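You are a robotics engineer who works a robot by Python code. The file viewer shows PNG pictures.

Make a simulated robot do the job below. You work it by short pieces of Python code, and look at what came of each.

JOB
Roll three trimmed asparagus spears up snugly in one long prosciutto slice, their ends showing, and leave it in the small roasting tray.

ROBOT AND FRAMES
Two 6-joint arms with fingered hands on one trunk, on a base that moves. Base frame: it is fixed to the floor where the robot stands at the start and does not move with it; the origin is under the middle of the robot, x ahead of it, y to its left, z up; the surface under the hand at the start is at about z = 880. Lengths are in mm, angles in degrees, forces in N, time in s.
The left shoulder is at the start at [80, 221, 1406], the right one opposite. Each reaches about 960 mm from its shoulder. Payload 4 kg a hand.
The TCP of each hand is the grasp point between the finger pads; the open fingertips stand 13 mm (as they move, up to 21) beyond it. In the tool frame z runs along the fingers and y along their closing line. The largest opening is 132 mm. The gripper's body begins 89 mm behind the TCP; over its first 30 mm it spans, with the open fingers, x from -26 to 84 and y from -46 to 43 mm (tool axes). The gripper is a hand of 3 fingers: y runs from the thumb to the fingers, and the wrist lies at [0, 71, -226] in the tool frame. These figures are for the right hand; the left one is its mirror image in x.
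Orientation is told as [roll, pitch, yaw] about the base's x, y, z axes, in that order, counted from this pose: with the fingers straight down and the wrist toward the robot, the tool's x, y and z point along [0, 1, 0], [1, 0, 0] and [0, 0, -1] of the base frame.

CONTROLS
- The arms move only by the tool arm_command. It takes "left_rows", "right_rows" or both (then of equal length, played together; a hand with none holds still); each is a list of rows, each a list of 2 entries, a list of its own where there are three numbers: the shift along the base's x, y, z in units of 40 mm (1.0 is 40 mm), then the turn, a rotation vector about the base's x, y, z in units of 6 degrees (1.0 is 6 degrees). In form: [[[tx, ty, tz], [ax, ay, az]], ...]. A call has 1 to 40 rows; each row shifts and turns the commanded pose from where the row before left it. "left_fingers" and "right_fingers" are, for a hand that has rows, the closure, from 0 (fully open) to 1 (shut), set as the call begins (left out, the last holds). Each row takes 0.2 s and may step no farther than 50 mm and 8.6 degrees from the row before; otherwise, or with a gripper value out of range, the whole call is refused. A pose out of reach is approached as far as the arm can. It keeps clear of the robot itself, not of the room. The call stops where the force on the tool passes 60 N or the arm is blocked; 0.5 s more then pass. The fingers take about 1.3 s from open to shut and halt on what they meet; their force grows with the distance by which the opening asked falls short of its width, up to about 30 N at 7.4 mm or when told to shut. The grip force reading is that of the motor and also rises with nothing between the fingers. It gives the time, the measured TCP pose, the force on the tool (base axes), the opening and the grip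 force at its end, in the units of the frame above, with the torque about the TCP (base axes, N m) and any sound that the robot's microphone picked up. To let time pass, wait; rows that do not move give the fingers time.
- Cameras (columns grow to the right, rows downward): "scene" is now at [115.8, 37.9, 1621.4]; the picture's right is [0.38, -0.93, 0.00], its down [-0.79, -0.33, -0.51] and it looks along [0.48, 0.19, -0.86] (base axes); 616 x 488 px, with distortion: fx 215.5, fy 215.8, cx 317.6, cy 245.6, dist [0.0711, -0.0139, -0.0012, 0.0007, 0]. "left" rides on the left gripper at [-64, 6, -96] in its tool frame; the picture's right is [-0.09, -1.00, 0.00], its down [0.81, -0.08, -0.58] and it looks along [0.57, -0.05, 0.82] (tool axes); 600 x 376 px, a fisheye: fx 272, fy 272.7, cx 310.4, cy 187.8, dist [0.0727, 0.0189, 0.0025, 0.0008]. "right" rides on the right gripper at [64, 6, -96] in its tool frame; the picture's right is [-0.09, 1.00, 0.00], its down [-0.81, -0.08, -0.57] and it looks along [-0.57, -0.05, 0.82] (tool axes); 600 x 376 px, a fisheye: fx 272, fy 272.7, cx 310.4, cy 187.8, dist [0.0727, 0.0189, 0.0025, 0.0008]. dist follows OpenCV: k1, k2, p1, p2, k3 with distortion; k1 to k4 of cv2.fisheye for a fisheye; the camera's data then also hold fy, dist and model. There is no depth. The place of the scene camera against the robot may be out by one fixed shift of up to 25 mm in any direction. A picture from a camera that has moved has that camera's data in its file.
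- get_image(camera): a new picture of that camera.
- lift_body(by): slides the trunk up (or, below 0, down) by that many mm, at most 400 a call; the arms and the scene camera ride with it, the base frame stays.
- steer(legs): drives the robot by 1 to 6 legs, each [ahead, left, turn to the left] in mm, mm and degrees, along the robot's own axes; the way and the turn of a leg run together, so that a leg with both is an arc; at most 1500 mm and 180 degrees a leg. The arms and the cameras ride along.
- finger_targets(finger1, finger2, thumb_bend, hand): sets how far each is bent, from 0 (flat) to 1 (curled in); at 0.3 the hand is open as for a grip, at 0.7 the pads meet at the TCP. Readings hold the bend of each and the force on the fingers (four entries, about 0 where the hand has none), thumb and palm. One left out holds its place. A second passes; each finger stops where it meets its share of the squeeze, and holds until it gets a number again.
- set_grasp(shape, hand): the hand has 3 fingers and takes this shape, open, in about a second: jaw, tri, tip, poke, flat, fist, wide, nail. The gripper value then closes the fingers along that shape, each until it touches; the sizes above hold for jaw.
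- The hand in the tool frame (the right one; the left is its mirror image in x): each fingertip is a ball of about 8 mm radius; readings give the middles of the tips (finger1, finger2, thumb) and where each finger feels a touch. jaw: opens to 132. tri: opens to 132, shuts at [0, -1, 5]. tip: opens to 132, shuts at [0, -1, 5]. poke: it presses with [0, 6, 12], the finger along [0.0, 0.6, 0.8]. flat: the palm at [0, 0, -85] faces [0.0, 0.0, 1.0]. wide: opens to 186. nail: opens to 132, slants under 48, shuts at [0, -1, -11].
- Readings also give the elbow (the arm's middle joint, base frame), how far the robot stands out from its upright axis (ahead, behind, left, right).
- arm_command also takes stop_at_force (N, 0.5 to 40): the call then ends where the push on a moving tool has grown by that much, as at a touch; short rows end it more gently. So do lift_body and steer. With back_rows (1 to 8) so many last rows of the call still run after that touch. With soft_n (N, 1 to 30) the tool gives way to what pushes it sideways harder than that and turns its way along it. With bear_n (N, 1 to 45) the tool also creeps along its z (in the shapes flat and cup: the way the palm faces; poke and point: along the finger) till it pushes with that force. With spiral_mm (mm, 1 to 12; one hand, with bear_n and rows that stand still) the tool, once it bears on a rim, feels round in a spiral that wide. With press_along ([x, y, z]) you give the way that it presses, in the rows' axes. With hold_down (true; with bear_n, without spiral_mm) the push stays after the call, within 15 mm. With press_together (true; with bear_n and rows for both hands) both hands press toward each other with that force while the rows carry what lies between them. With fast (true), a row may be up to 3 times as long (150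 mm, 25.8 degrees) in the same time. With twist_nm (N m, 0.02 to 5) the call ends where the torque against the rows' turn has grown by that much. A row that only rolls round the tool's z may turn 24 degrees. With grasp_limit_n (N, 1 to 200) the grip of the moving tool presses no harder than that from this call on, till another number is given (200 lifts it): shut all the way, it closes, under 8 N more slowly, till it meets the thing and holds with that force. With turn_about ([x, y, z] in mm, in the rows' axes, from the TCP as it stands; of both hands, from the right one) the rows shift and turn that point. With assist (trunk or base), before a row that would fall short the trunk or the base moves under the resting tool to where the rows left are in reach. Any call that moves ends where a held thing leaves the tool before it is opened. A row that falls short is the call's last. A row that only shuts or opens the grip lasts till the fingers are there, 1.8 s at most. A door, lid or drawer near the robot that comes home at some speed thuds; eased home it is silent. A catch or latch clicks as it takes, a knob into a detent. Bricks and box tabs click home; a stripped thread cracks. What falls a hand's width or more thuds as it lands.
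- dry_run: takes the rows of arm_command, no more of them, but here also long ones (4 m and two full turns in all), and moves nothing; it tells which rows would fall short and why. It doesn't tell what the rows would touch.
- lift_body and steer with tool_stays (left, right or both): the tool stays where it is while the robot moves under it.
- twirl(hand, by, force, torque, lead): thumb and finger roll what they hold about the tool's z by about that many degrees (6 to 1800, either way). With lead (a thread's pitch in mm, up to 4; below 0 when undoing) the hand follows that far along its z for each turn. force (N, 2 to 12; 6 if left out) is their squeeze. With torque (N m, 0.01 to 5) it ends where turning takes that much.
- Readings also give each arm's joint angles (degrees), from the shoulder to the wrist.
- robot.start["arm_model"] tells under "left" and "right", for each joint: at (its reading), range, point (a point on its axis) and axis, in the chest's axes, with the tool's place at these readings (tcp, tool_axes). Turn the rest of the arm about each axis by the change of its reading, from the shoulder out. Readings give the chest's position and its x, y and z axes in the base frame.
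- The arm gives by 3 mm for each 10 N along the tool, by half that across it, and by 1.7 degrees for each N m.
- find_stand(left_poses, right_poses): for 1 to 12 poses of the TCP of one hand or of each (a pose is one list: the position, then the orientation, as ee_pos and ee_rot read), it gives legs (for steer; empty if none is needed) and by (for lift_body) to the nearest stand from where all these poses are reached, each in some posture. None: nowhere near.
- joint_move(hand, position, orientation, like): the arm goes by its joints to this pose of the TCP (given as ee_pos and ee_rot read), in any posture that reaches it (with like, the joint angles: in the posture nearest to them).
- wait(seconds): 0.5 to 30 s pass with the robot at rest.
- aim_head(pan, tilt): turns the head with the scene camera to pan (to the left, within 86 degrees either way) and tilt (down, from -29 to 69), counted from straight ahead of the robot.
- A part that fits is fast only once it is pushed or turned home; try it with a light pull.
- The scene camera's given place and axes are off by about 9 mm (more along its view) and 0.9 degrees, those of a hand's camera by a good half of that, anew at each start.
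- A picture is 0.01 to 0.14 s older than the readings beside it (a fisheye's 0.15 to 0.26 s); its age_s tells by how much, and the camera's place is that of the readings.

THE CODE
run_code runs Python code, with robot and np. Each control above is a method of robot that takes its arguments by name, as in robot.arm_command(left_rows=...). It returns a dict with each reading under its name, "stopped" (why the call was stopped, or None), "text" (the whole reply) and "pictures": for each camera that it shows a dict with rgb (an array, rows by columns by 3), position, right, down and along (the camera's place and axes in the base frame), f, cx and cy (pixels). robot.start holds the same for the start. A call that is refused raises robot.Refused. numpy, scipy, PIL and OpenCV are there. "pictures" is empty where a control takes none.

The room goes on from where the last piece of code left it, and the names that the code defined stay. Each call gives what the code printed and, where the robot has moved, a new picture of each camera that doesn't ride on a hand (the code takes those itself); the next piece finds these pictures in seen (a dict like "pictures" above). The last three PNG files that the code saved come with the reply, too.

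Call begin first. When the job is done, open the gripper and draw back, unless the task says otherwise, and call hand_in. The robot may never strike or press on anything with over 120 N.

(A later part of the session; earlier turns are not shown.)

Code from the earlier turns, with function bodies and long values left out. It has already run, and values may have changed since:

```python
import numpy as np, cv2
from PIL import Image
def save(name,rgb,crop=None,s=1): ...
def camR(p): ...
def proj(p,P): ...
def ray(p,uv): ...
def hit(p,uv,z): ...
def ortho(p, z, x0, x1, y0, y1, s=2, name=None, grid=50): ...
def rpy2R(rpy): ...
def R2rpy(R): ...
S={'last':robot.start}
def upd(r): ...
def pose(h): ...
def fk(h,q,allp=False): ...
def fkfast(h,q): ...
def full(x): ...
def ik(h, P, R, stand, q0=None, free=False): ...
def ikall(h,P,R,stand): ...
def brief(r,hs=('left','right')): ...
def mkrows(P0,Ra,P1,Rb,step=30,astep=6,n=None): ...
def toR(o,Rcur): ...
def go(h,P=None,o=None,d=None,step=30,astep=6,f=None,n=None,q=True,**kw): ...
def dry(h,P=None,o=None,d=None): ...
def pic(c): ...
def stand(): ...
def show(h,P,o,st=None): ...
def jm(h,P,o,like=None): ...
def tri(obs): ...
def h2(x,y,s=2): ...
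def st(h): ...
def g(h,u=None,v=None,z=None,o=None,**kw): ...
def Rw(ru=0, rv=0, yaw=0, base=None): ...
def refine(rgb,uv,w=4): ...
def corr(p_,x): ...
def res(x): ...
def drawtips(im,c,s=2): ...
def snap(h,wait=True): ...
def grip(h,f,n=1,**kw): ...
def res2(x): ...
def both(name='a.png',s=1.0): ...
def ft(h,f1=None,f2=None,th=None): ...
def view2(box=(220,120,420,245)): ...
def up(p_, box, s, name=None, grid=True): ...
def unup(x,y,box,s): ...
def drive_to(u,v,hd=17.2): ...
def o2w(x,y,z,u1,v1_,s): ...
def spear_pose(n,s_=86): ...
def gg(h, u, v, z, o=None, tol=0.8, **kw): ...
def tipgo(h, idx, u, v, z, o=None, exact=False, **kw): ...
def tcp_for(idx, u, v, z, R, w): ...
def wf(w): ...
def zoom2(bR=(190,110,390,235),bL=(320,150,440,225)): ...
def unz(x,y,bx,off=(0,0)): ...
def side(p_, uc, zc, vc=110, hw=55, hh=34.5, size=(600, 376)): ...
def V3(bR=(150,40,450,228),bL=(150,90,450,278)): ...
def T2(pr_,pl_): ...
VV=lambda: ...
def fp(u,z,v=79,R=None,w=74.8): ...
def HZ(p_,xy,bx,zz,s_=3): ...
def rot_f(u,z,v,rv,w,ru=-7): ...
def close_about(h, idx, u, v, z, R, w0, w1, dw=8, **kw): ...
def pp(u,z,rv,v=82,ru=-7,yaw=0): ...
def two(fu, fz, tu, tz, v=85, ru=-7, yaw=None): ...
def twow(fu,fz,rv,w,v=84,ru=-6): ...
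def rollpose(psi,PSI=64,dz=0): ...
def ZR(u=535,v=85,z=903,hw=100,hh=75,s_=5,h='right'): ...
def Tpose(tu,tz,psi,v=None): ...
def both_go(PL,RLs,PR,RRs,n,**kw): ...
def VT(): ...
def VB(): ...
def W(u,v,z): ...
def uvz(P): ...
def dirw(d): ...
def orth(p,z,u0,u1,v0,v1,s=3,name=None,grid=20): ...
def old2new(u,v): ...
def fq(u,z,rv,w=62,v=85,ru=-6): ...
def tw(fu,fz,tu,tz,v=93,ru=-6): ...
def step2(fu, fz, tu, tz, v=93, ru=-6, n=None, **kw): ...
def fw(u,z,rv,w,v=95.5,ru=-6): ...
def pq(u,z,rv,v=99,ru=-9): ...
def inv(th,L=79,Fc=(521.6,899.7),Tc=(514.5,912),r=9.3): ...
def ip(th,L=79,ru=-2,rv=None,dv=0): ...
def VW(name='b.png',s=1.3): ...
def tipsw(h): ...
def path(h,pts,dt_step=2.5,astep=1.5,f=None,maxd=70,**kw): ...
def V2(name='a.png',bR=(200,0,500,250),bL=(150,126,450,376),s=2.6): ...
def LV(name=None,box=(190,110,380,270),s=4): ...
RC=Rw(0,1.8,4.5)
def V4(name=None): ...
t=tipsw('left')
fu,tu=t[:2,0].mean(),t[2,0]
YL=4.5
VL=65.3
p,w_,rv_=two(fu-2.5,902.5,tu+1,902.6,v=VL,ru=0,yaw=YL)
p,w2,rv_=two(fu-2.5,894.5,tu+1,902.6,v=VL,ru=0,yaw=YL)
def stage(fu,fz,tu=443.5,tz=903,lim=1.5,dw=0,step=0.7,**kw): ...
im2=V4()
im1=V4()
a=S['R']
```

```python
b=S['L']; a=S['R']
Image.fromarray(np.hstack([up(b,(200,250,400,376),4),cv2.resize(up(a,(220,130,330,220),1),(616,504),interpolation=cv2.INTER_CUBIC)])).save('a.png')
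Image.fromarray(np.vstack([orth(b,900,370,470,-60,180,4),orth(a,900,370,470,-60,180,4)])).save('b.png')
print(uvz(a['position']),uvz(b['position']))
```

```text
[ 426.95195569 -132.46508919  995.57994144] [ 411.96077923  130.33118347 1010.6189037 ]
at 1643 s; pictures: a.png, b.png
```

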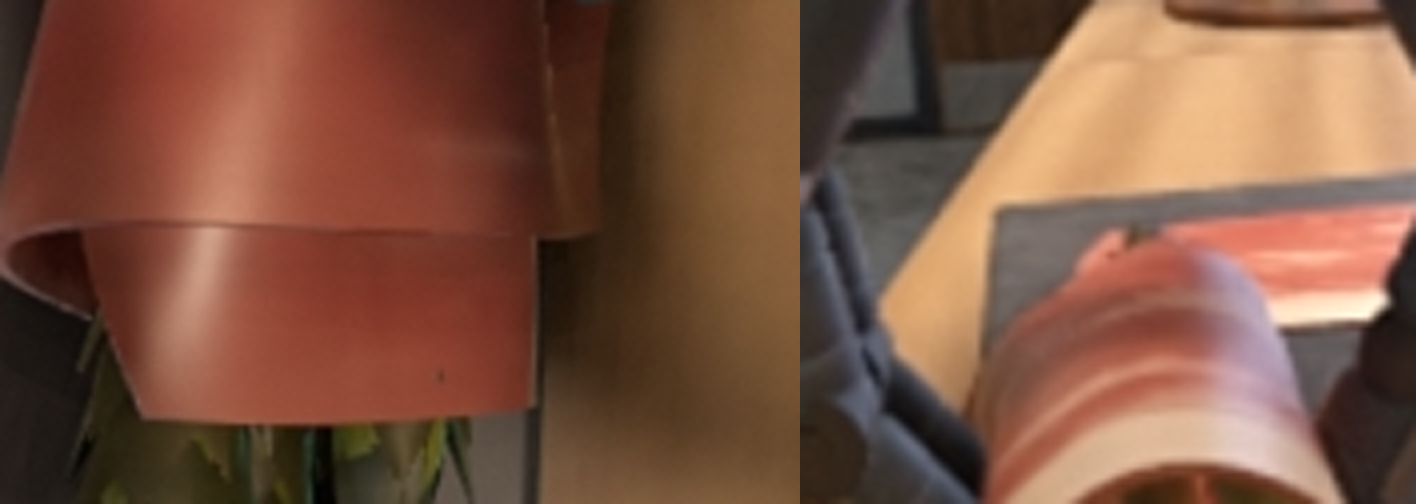

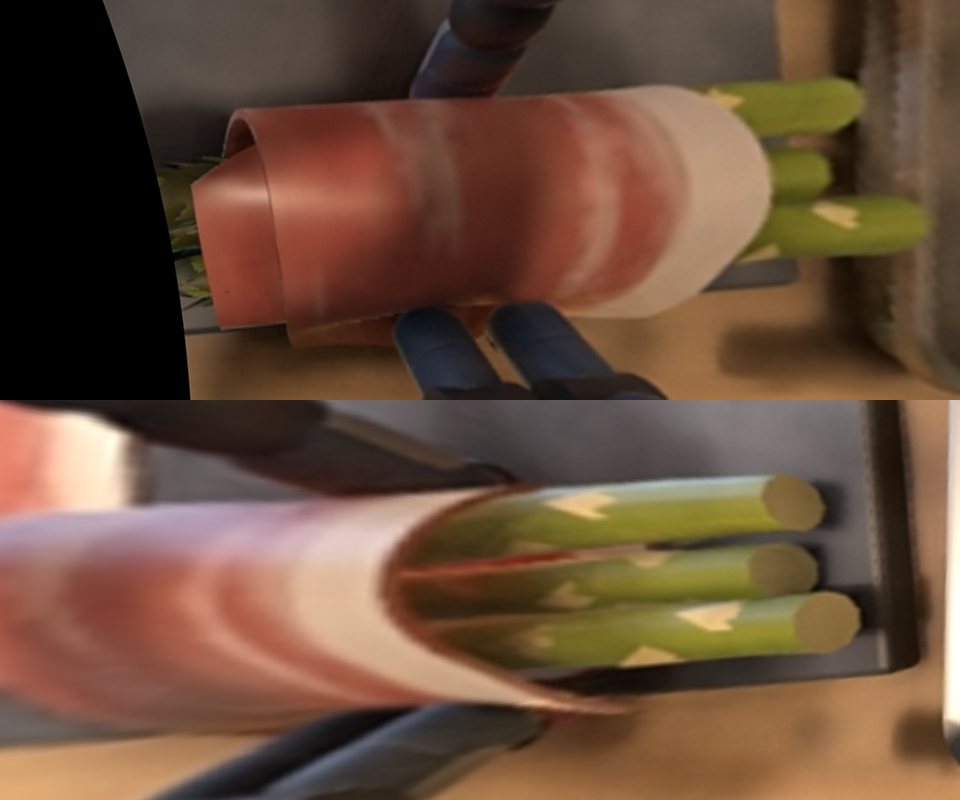

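```python
stage(391,910.5,tu=444,tz=903,dw=-3,lim=2.5)
grip('left',wf(33),n=4,grasp_limit_n=2.5)
im1=V4(); st('left')
a=S['R']
Image.fromarray(np.hstack([im1,cv2.resize(up(a,(200,170,360,376),1),(466,600),interpolation=cv2.INTER_CUBIC)])).save('a.png')
```

```text
left uvz [419.   65.5 912.3] rot [0.1, -9.3, -165.0] F [0.6 0.3 0.3] w 33.1 gf 2.0 ff [0.0, 0.0, 0.0, 0.0, 0.0, 0.0] 
   tips [[392.9, 75.7, 911.4], [394.4, 51.6, 911.6], [442.5, 67.8, 904.3]] q [-46, -10, 0, 120, -21, -86, -139] 
left uvz [419.2  65.5 912.4] rot [0.1, -9.3, -164.9] F [-0.1 -0.7  0.1] w 33.2 gf 0.0 ff [0.0, 0.0, 0.1, 0.1, 0.0, 0.1] 
   tips [[394.0, 75.2, 911.8], [395.8, 51.8, 912.1], [444.5, 67.3, 903.9]] q [-46, -10, 0, 120, -21, -86, -139]
at 1647 s; pictures: scene, a.png
```

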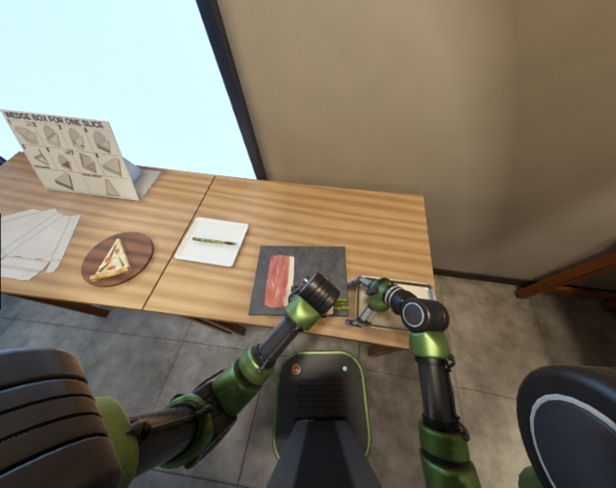

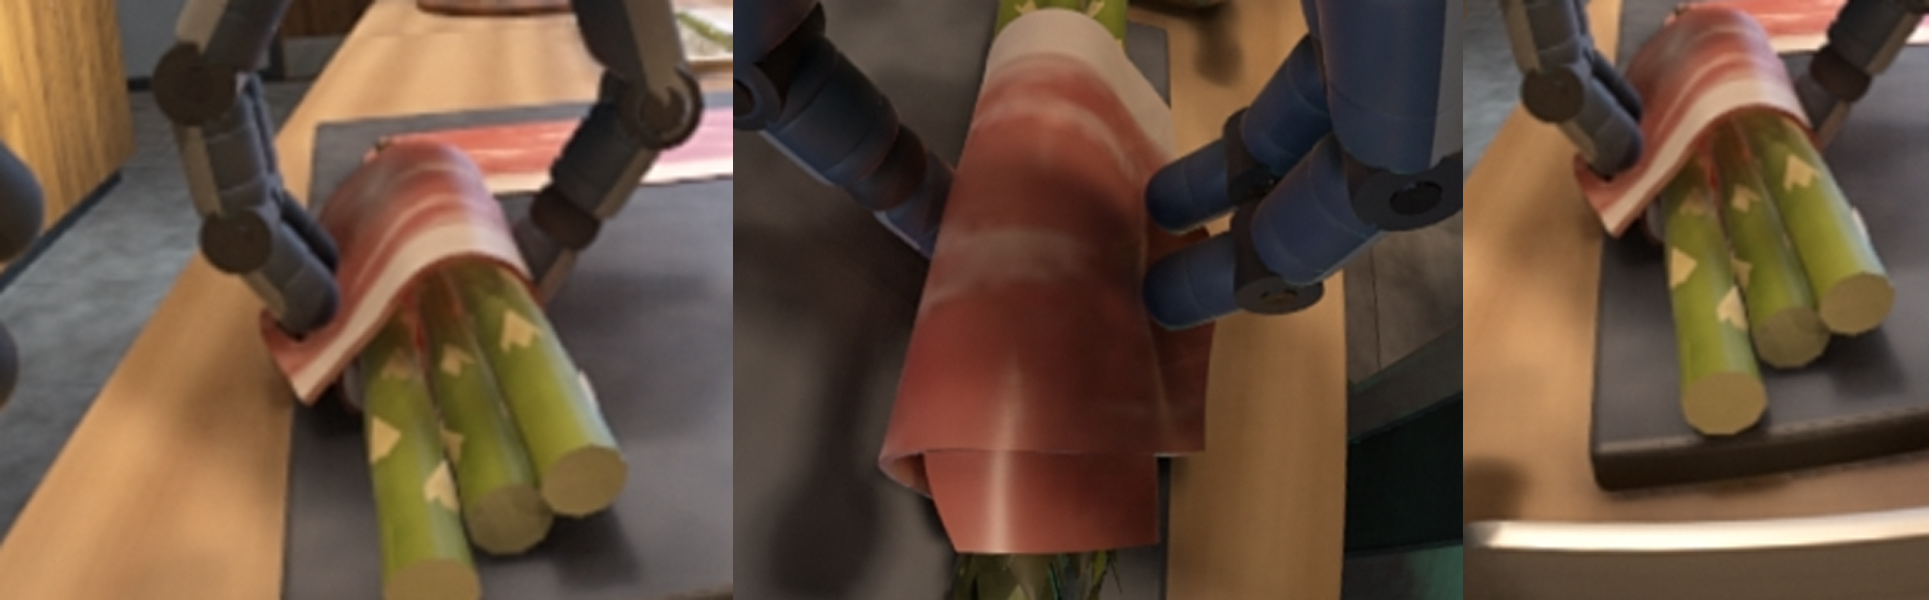

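```python
b=S['L']; a=S['R']
Image.fromarray(np.vstack([orth(b,900,370,480,-60,180,4),orth(a,900,370,480,-60,180,4)])).save('b.png')
Image.fromarray(up(b,(130,0,470,376),2.6)).save('a.png')
print(uvz(a['position']),uvz(b['position']))
```

```text
[ 427.05028118 -132.48331274  995.57994144] [ 423.51025804  133.34593697 1011.63055101]
at 1647 s; pictures: b.png, a.png
```

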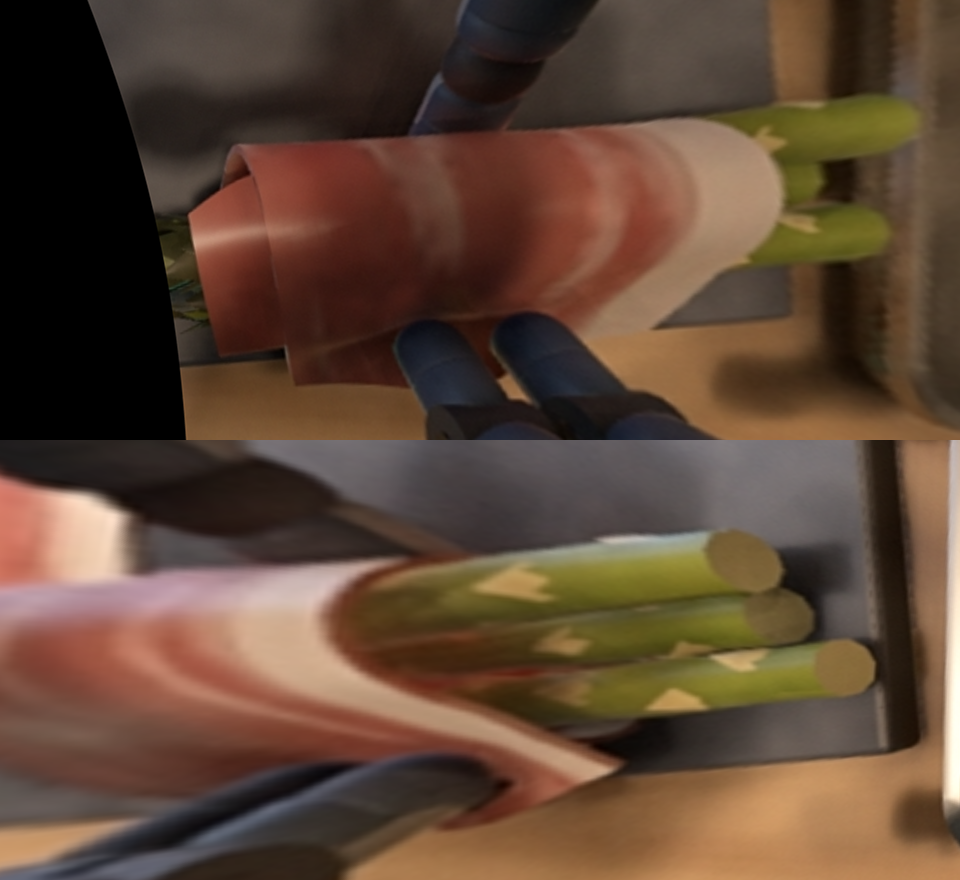

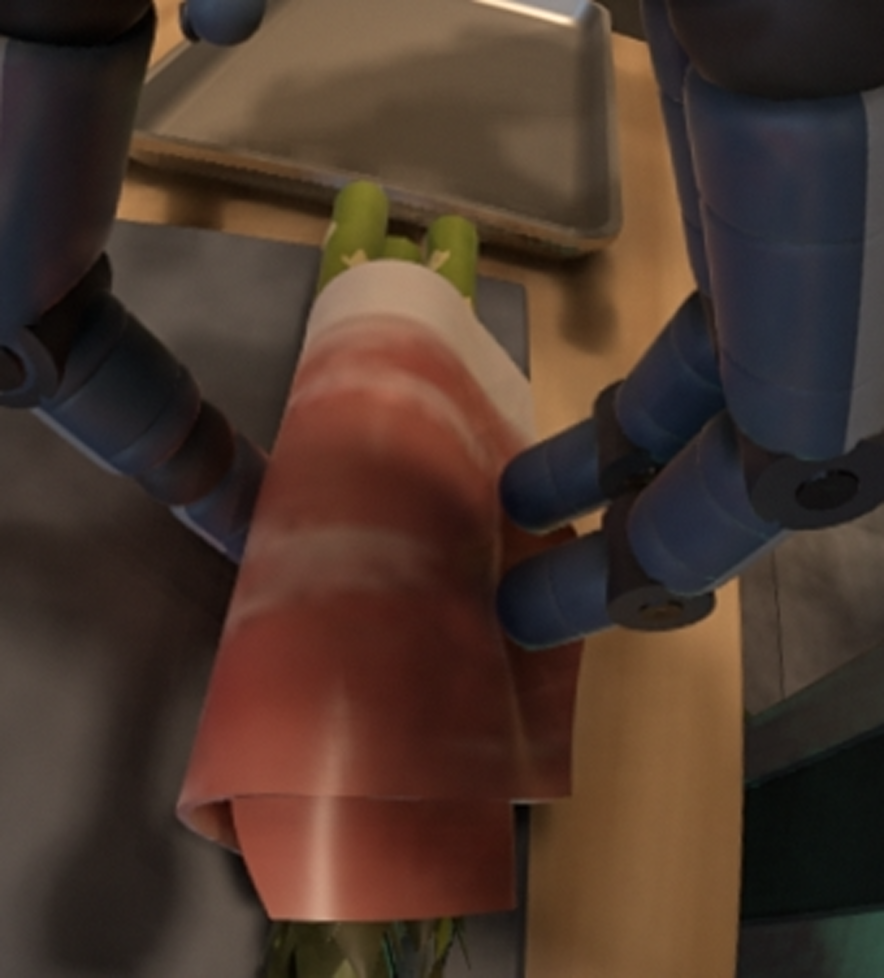

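```python
YL=6
def stage2(fu,fz,tu,tz,f,lim=2.0,step=0.7,**kw):
    p,w2,rv_=two(fu,fz,tu,tz,v=VL,ru=0,yaw=YL)
    r=path('left',[p],dt_step=step,astep=1,f=wf(w2) if f is None else f,grasp_limit_n=lim,**kw)
    if r['stopped']: print(r['stopped'])
    return r
stage2(391,904.5,440,909.5,wf(33),lim=2.5)
im1=V4(); st('left')
a=S['R']
Image.fromarray(np.hstack([im1,cv2.resize(up(a,(200,170,360,376),1),(466,600),interpolation=cv2.INTER_CUBIC)])).save('a.png')
```

```text
left uvz [414.2  65.  911.1] rot [-0.1, 4.7, -163.8] F [-0.9 -0.6  1.5] w 33.0 gf 0.1 ff [0.1, 0.1, 0.0, 0.1, 0.1, 0.1] 
   tips [[388.8, 74.5, 904.3], [391.2, 51.3, 903.2], [440.7, 67.4, 909.0]] q [-55, -17, 0, 122, -36, -78, -127] 
left uvz [414.   64.9 911.1] rot [-0.1, 4.7, -163.8] F [-0.9  0.3  0.3] w 32.6 gf 0.0 ff [0.1, 0.1, 0.1, 0.1, 0.1, 0.1] 
   tips [[388.6, 74.4, 904.3], [391.1, 51.2, 903.2], [440.6, 67.3, 909.0]] q [-55, -17, 0, 123, -36, -78, -127]
at 1651 s; pictures: scene, a.png
```

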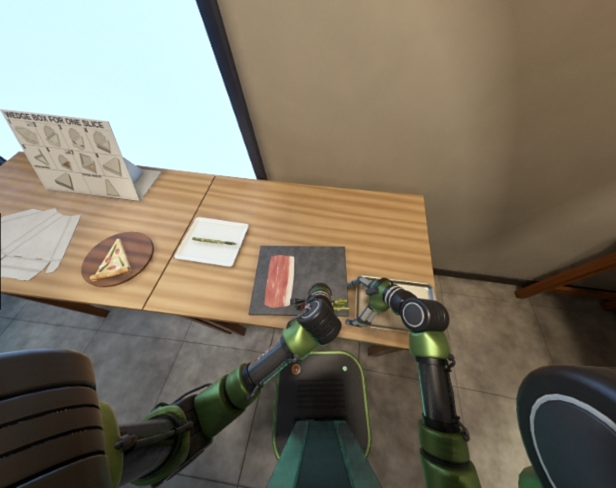

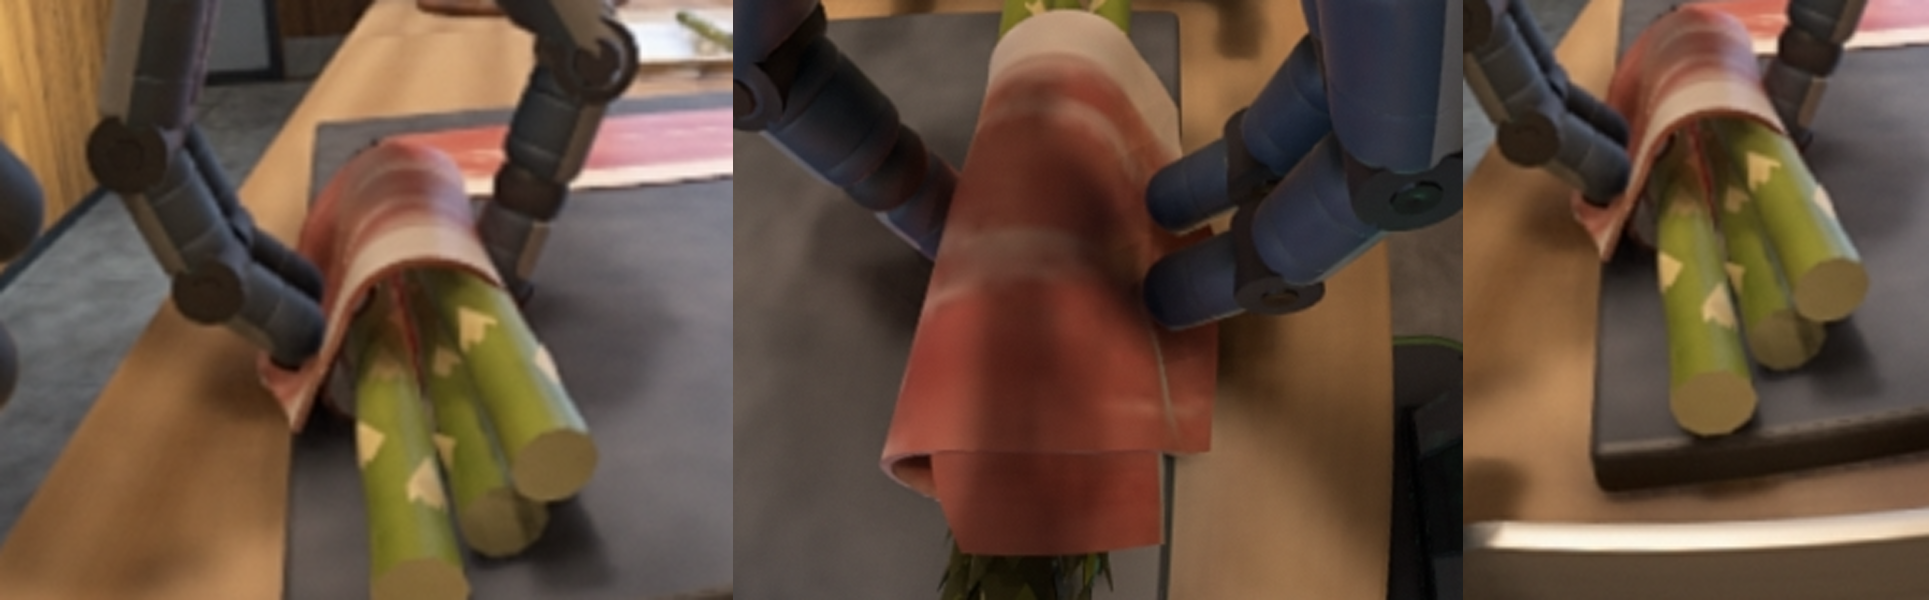

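```python
stage2(391,904,434.5,911.5,None,lim=2.5)
im1=V4(); st('left')
a=S['R']
Image.fromarray(np.hstack([im1,cv2.resize(up(a,(200,170,360,376),1),(466,600),interpolation=cv2.INTER_CUBIC)])).save('a.png')
```

```text
left uvz [413.   65.  911.5] rot [0.4, 8.4, -163.7] F [-0.2  0.1  1.6] w 31.3 gf 2.6 ff [0.1, 0.0, 0.0, 0.0, 0.0, 0.0] 
   tips [[391.0, 74.6, 903.1], [392.9, 50.2, 903.3], [437.7, 66.9, 910.6]] q [-58, -19, 0, 123, -40, -77, -123] 
left uvz [413.   65.  911.5] rot [0.4, 8.4, -163.6] F [-1.   0.7  1.4] w 31.3 gf 2.4 ff [0.0, 0.0, 0.0, 0.0, 0.0, 0.0] 
   tips [[391.0, 74.5, 903.1], [392.9, 50.2, 903.3], [437.7, 67.0, 910.6]] q [-58, -19, 0, 123, -40, -77, -123]
at 1652 s; pictures: scene, a.png
```

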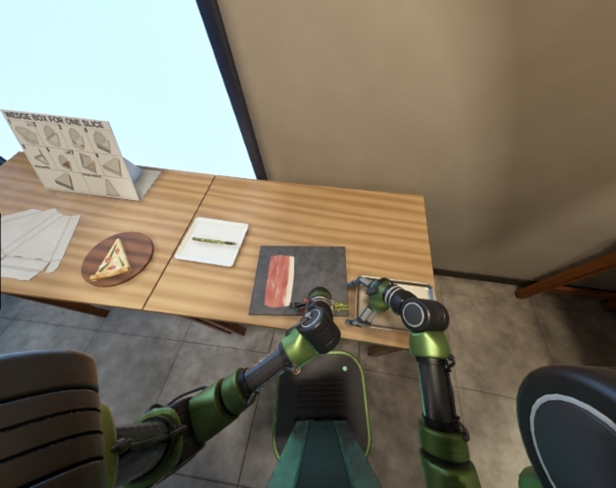

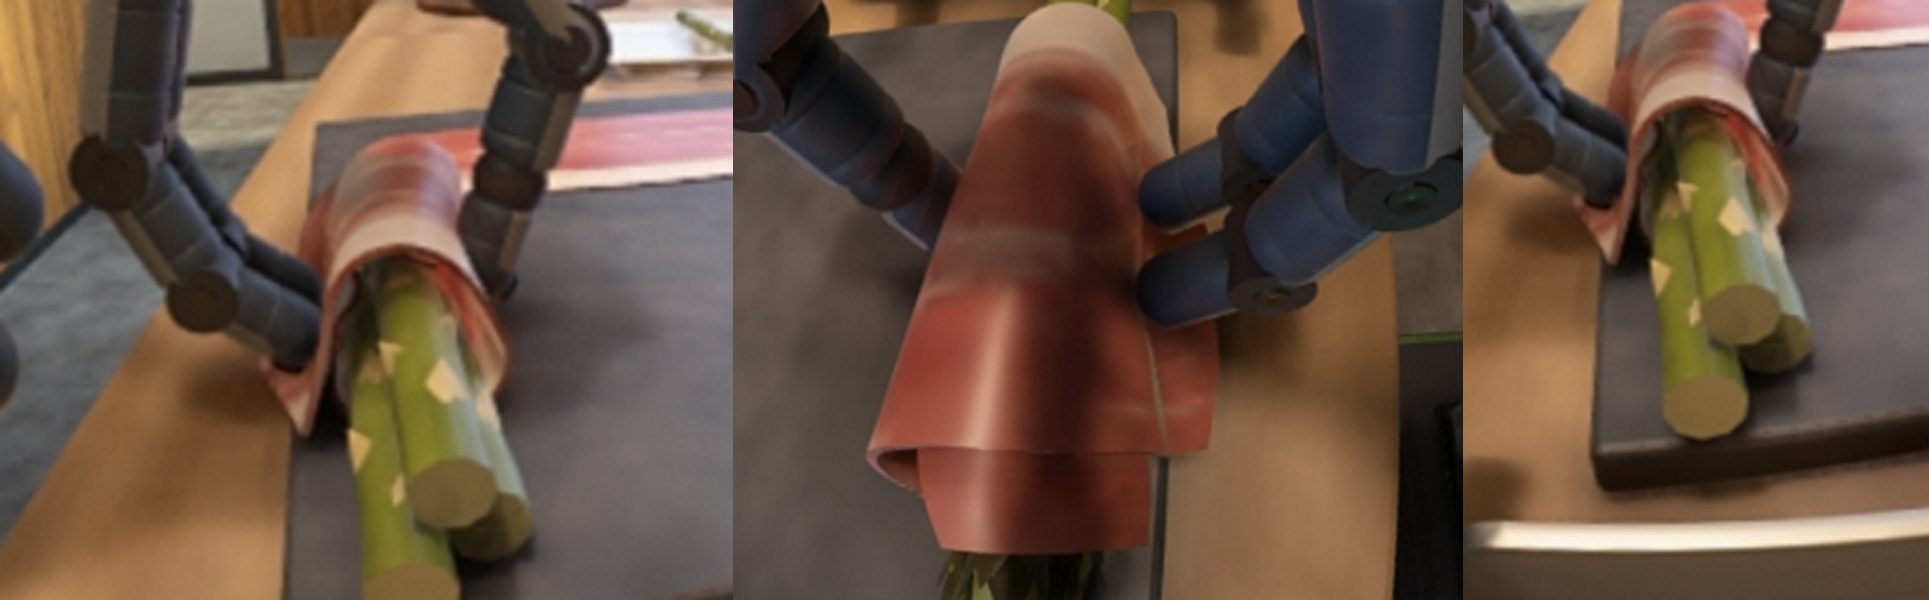

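```python
YL=4
c=uvz(pose('left')[0])
r=path('left',[(c[0]-9.5,c[1]-0.5,c[2]-0.3,Rw(0,-8.4,YL))],dt_step=1,f=wf(27),grasp_limit_n=2.5)
im1=V4('a.png'); st('left')
b=S['L']; a=S['R']
Image.fromarray(np.vstack([orth(b,891,370,480,-60,180,4),orth(a,899,370,480,-60,180,4)])).save('b.png')
```

```text
left uvz [402.   65.2 911.9] rot [-0.2, 8.4, -165.1] F [ 0.6 -0.5  0.4] w 31.0 gf 2.6 ff [0.0, 0.0, 0.1, 0.0, 0.0, 0.1] 
   tips [[380.1, 75.4, 903.6], [382.2, 52.0, 903.7], [426.7, 66.6, 911.0]] q [-60, -20, 0, 124, -40, -77, -123] 
left uvz [401.8  65.1 911.8] rot [-0.2, 8.4, -165.1] F [-0.2 -0.1  0.3] w 31.0 gf 2.5 ff [0.0, 0.1, 0.1, 0.0, 0.1, 0.0] 
   tips [[379.9, 75.3, 903.5], [382.0, 51.9, 903.6], [426.4, 66.5, 910.9]] q [-60, -20, 0, 124, -40, -77, -123]
at 1655 s; pictures: scene, a.png, b.png
```

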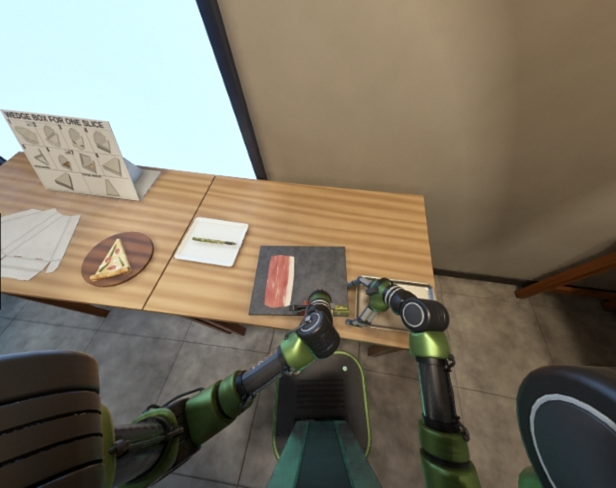

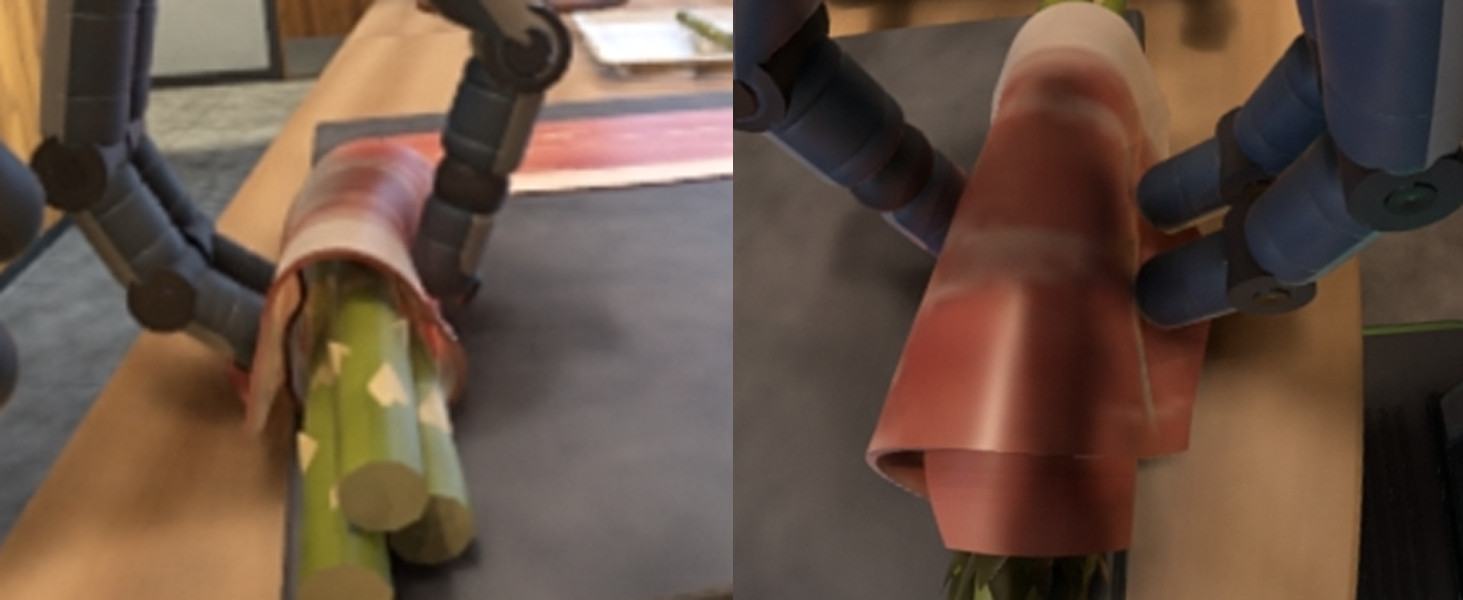

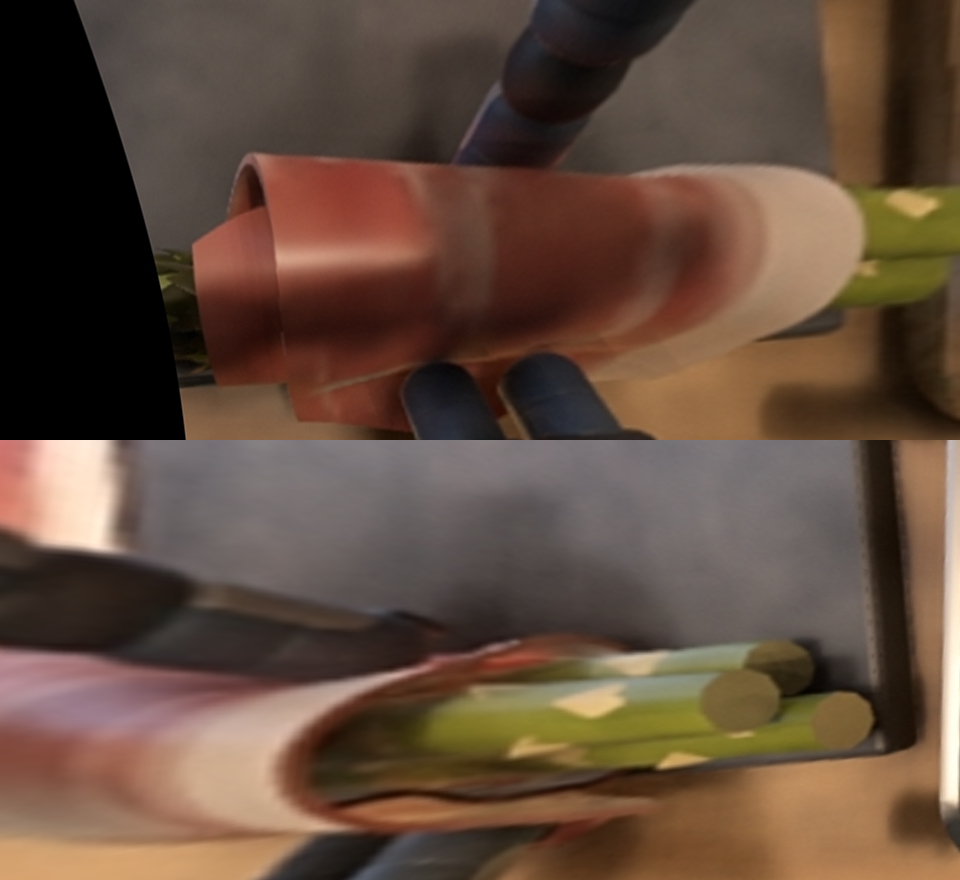

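```python
pR,wR,_=two(381,901,446,904,v=-2,ru=7,yaw=5.5); RR=pR[3]; print(np.round(pR[:3],1),wR)
dry('right',W(pR[0],pR[1]-8,955),RR)
path('right',[(pR[0],pR[1]-12,958,RR)],dt_step=5,astep=3,f=wf(wR))
dry('right',W(*pR[:3]),RR)
```

```text
[413.1  -2.6 907. ] 48.66919393998976
every row is in reach
right fingertips at the last pose, as now bent (base frame): [[330.0, 103.0, 946.0], [323.0, 126.0, 949.0], [440.0, 147.0, 952.0]]
right uvz [413.4 -14.7 957.8] rot [-7.0, 1.8, -164.4] F [-0.7  0.  -0.1] w 50.2 gf 0.1 ff [0.1, 0.1, 0.0, 0.1, 0.1, 0.1] 
   tips [[382.4, -28.4, 950.4], [379.7, -5.1, 953.2], [447.9, -12.1, 954.2]] q [-37, -28, 0, 138, -21, -73, -139] 
every row is in reach
right fingertips at the last pose, as now bent (base frame): [[353.0, 118.0, 899.0], [345.0, 140.0, 902.0], [413.0, 147.0, 903.0]]
at 1658 s; pictures: scene
```

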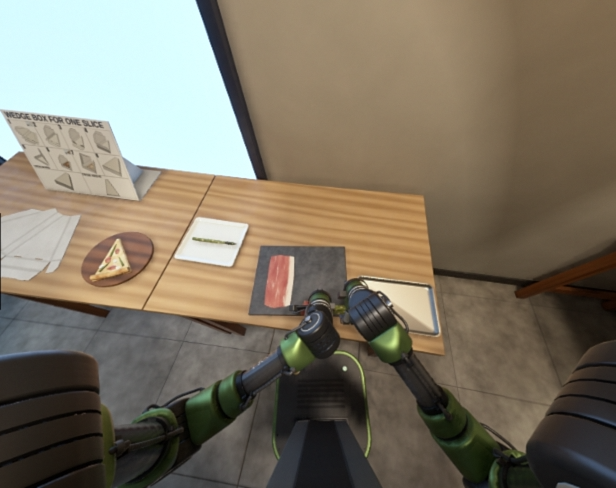

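```python
path('right',[(pR[0],pR[1]-2,925,RR)],dt_step=3,f=wf(wR))
path('right',[(pR[0],pR[1],907.5,RR)],dt_step=1.5,f=wf(wR),stop_at_force=3)
def V5(name=None):
    a=snap('right'); b=snap('left',False); S['R'],S['L']=a,b
    im=np.hstack([up(a,(150,20,450,270),2.4),cv2.resize(up(b,(130,96,470,376),1),(730,600),interpolation=cv2.INTER_CUBIC)])
    if name: Image.fromarray(im).save(name)
    return im
V5('a.png');
```

```text
right uvz [412.2  -6.7 925.5] rot [-7.0, 1.4, -163.8] F [ 0.3 -0.5  0.8] w 50.2 gf 0.2 ff [0.0, 0.0, 0.0, 0.0, 0.0, 0.0] 
   tips [[381.3, -20.7, 918.3], [378.3, 2.6, 921.1], [446.6, -3.7, 921.7]] q [-39, -28, 0, 133, -23, -69, -136] 
right uvz [412.8  -1.8 907.1] rot [-7.2, 1.9, -164.3] F [ 0.7 -0.4  0. ] w 50.2 gf 0.0 ff [0.1, 0.1, 0.0, 0.0, 0.1, 0.0] 
   tips [[381.8, -15.5, 899.6], [379.0, 7.8, 902.5], [447.2, 0.9, 903.6]] q [-40, -28, 0, 130, -24, -66, -133]
at 1664 s; pictures: scene, a.png
```

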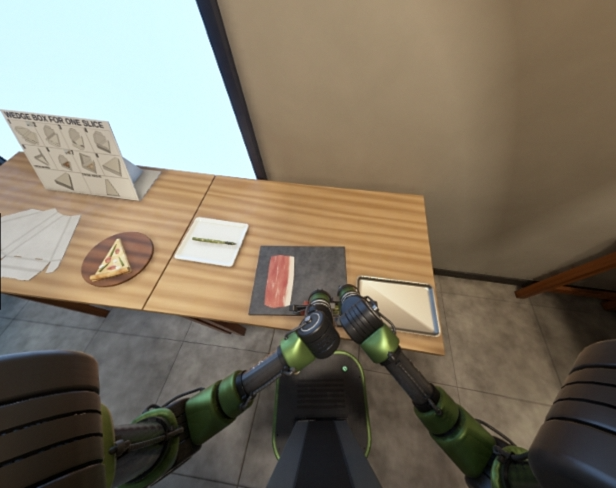

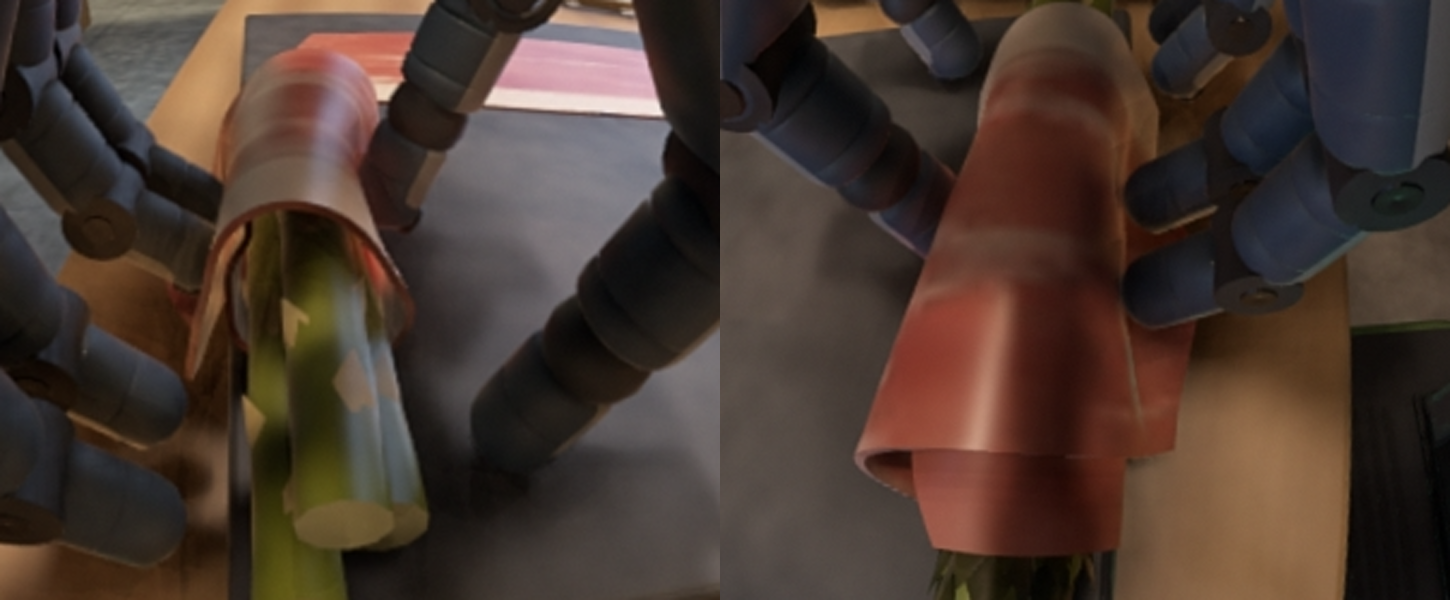

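```python
g('right',413.8,-1.8,907.3,RR,n=2,f=wf(wR))
grip('right',wf(33),n=5,grasp_limit_n=3); st('right')
grip('right',0.9,n=8,grasp_limit_n=4); st('right'); st('left')
V5('a.png');
```

```text
right uvz [415.   -2.5 907.6] rot [-7.0, 1.9, -163.9] F [0.7 0.4 0.9] w 50.2 gf 0.1 ff [0.1, 0.0, 0.0, 0.1, 0.0, 0.0] 
   tips [[384.1, -16.5, 900.2], [381.1, 6.9, 902.9], [449.4, 0.4, 904.1]] q [-40, -28, 0, 130, -24, -66, -134] 
right uvz [415.1  -2.4 907.7] rot [-7.1, 1.9, -163.8] F [-0.5 -0.7 -0.2] w 33.1 gf 0.0 ff [0.0, 0.1, 0.1, 0.0, 0.0, 0.0] 
   tips [[391.3, -16.2, 900.0], [389.1, 8.0, 902.8], [440.7, 1.5, 905.0]] q [-40, -28, 0, 130, -24, -66, -134] 
right uvz [414.7  -2.6 907.7] rot [-7.0, 1.8, -163.8] F [-1.9  0.8  0.7] w 27.7 gf 4.1 ff [2.9, 1.9, 0.1, 0.0, 2.8, 0.0] 
   tips [[395.5, -15.8, 901.7], [392.8, 8.0, 903.4], [435.9, -0.2, 905.6]] q [-40, -28, 0, 130, -24, -66, -134] 
left uvz [401.9  65.1 911.9] rot [-0.2, 8.4, -165.1] F [ 0.7 -1.   1. ] w 30.6 gf 2.2 ff [0.1, 0.0, 0.0, 0.0, 0.0, 0.0] 
   tips [[380.4, 75.6, 903.8], [382.1, 51.9, 903.7], [426.5, 66.5, 911.0]] q [-60, -20, 0, 124, -41, -77, -123]
at 1671 s; pictures: scene, a.png
```

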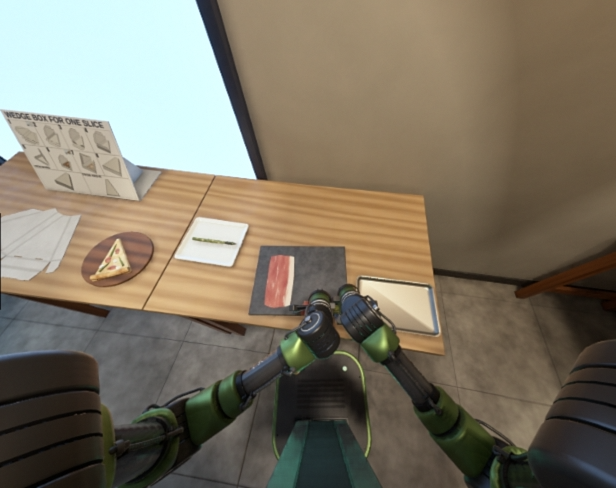

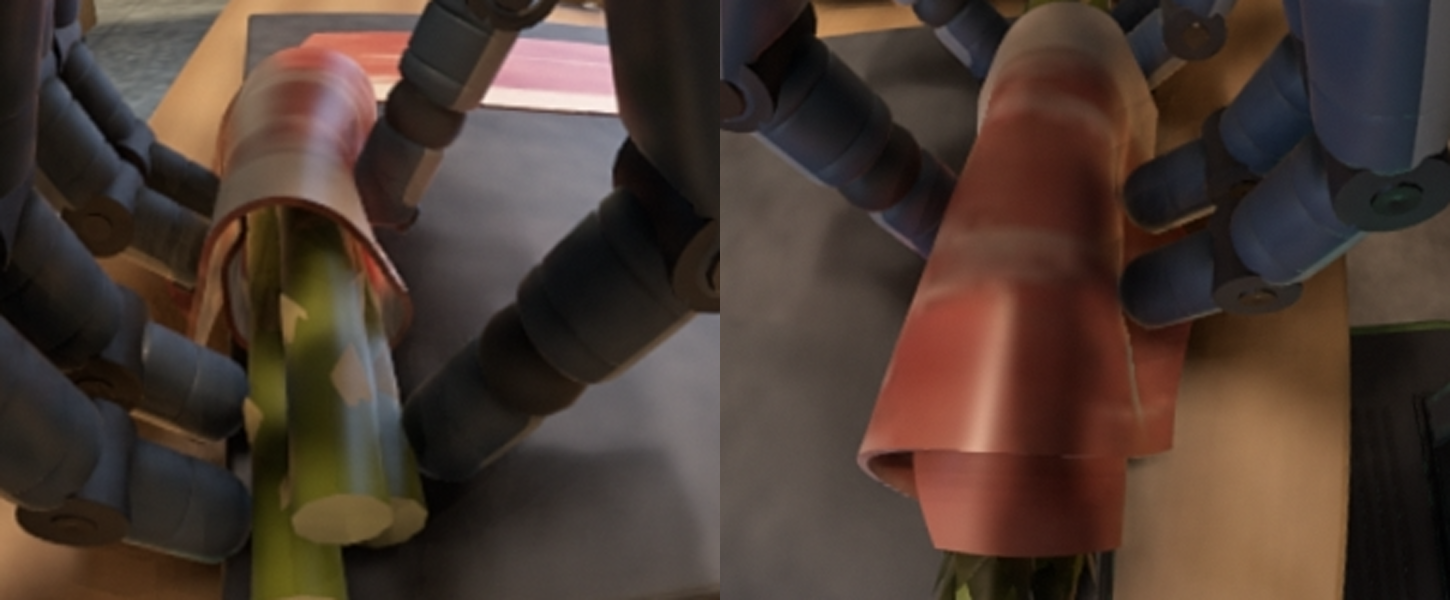

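```python
YL=6
def PL(fu,fz,rv,w=46,ru=0):
    R=Rw(ru,rv,YL); return (*tcp_for('f',fu,63.5,fz,R,w),R)
c=uvz(pose('left')[0])
path('left',[PL(378,904,-6)],dt_step=1.5,f=wf(46),grasp_limit_n=1.5)
im1=V5()
path('left',[PL(378,918,-2),PL(385,927,0)],dt_step=2,f=wf(46))
im2=V5()
Image.fromarray(np.vstack([im1,im2])).save('a.png')
```

```text
left uvz [409.5  67.5 914.3] rot [-0.2, 6.1, -164.0] F [0.2 0.4 0.1] w 46.7 gf 0.0 ff [0.0, 0.1, 0.0, 0.1, 0.1, 0.0] 
   tips [[378.2, 77.1, 906.2], [380.4, 53.0, 906.3], [442.3, 70.5, 913.4]] q [-57, -18, 0, 123, -38, -78, -125] 
left uvz [416.3  67.  930. ] rot [-0.2, 0.0, -163.1] F [-0.8 -0.1 -0.3] w 46.7 gf 0.1 ff [0.1, 0.1, 0.1, 0.0, 0.1, 0.1] 
   tips [[384.1, 76.1, 925.1], [386.7, 52.0, 925.3], [448.7, 70.6, 925.6]] q [-52, -14, 0, 124, -30, -84, -132]
at 1679 s; pictures: scene, a.png
```

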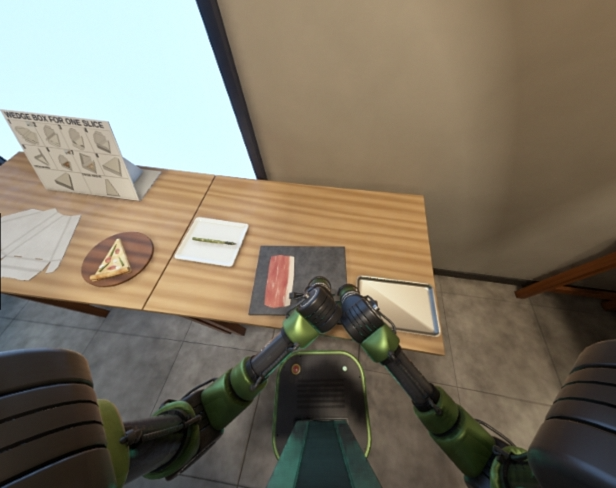

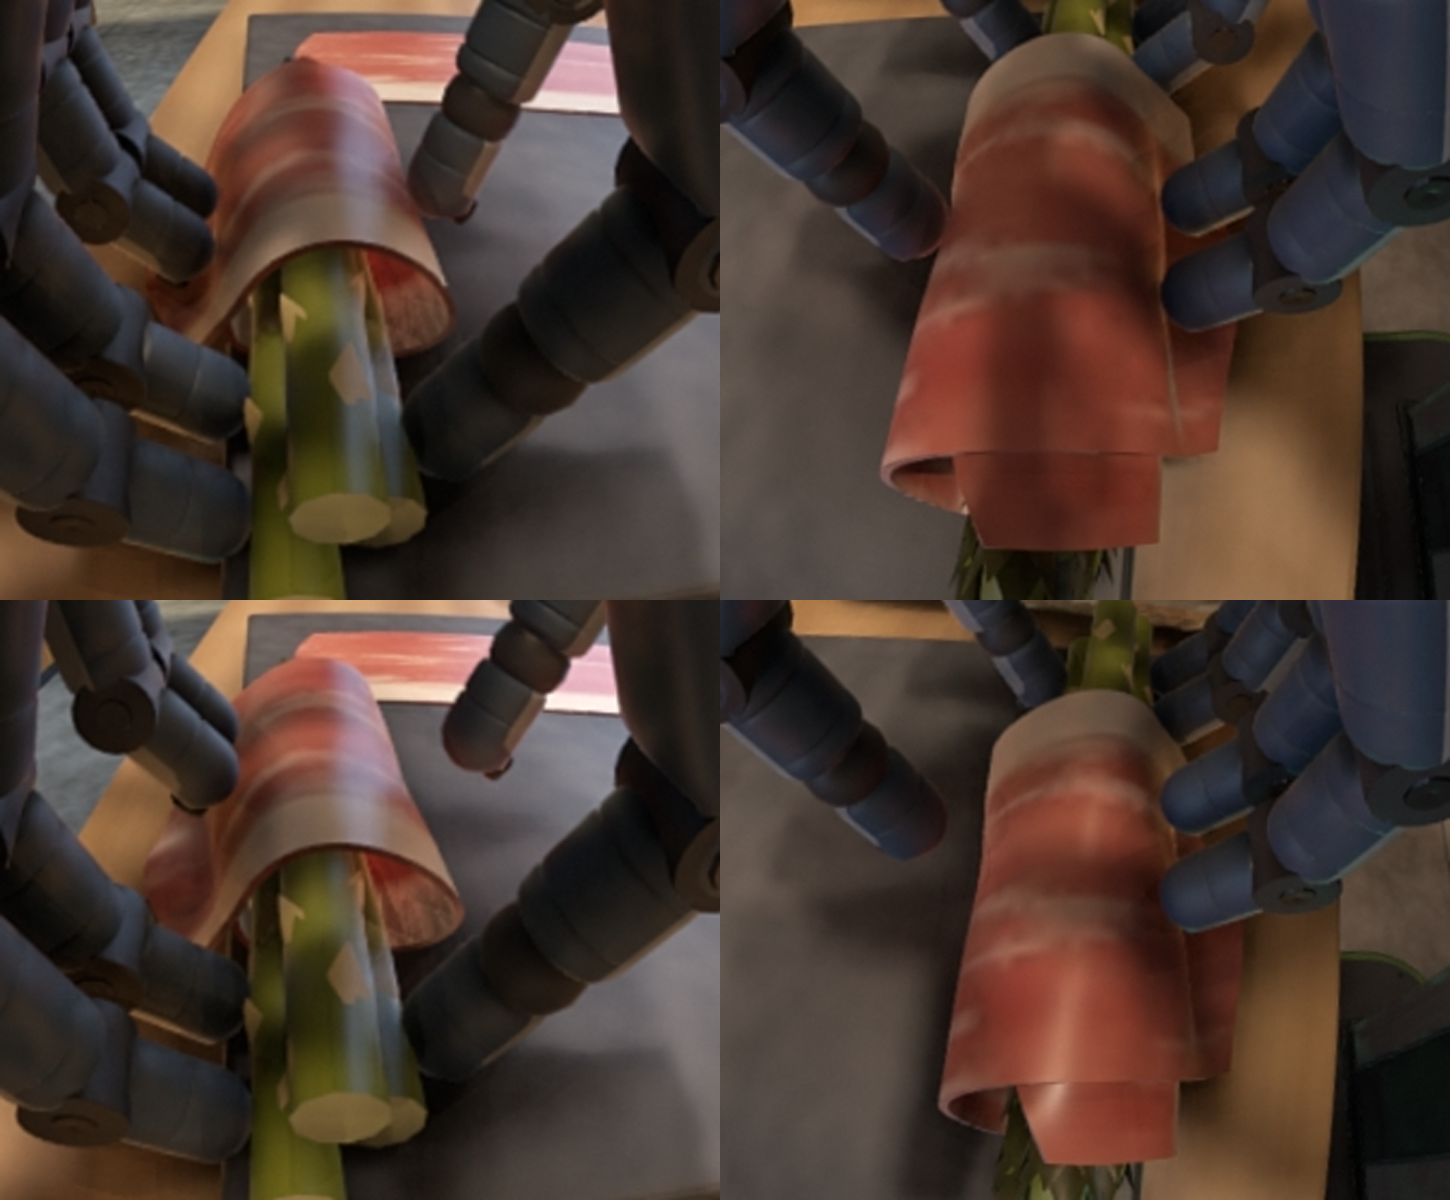

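```python
path('left',[PL(394,923,0)],dt_step=1.0,f=wf(46),grasp_limit_n=1.5)
im1=V5()
path('left',[PL(391.5,917,-2),PL(387.5,910,-4)],dt_step=1.0,f=wf(46),grasp_limit_n=1.5)
im2=V5(); st('right')
Image.fromarray(np.vstack([im1,im2])).save('a.png')
```

```text
left uvz [426.   66.1 927.8] rot [0.5, -0.2, -163.7] F [-1.2  0.7  0.8] w 46.9 gf 0.0 ff [0.0, 0.1, 0.1, 0.0, 0.0, 0.0] 
   tips [[393.8, 75.5, 922.9], [396.2, 51.4, 923.3], [458.4, 69.3, 923.3]] q [-50, -14, 0, 124, -29, -82, -134] 
left uvz [417.1  66.7 917.4] rot [-0.1, 3.8, -163.3] F [-1.6 -0.5  1.7] w 46.0 gf 0.0 ff [0.0, 0.0, 0.0, 0.0, 0.0, 0.0] 
   tips [[385.3, 75.9, 910.5], [388.0, 51.1, 909.3], [449.8, 70.1, 915.2]] q [-54, -16, 0, 123, -35, -80, -128] 
right uvz [414.8  -2.7 907.8] rot [-7.0, 1.9, -163.9] F [-0.3 -0.4  0.6] w 26.6 gf 4.3 ff [3.1, 1.6, 0.0, 0.1, 3.0, 0.1] 
   tips [[395.6, -15.9, 901.8], [392.9, 7.7, 903.2], [436.2, 0.8, 903.8]] q [-40, -28, 0, 130, -24, -66, -134]
at 1690 s; pictures: scene, a.png
```

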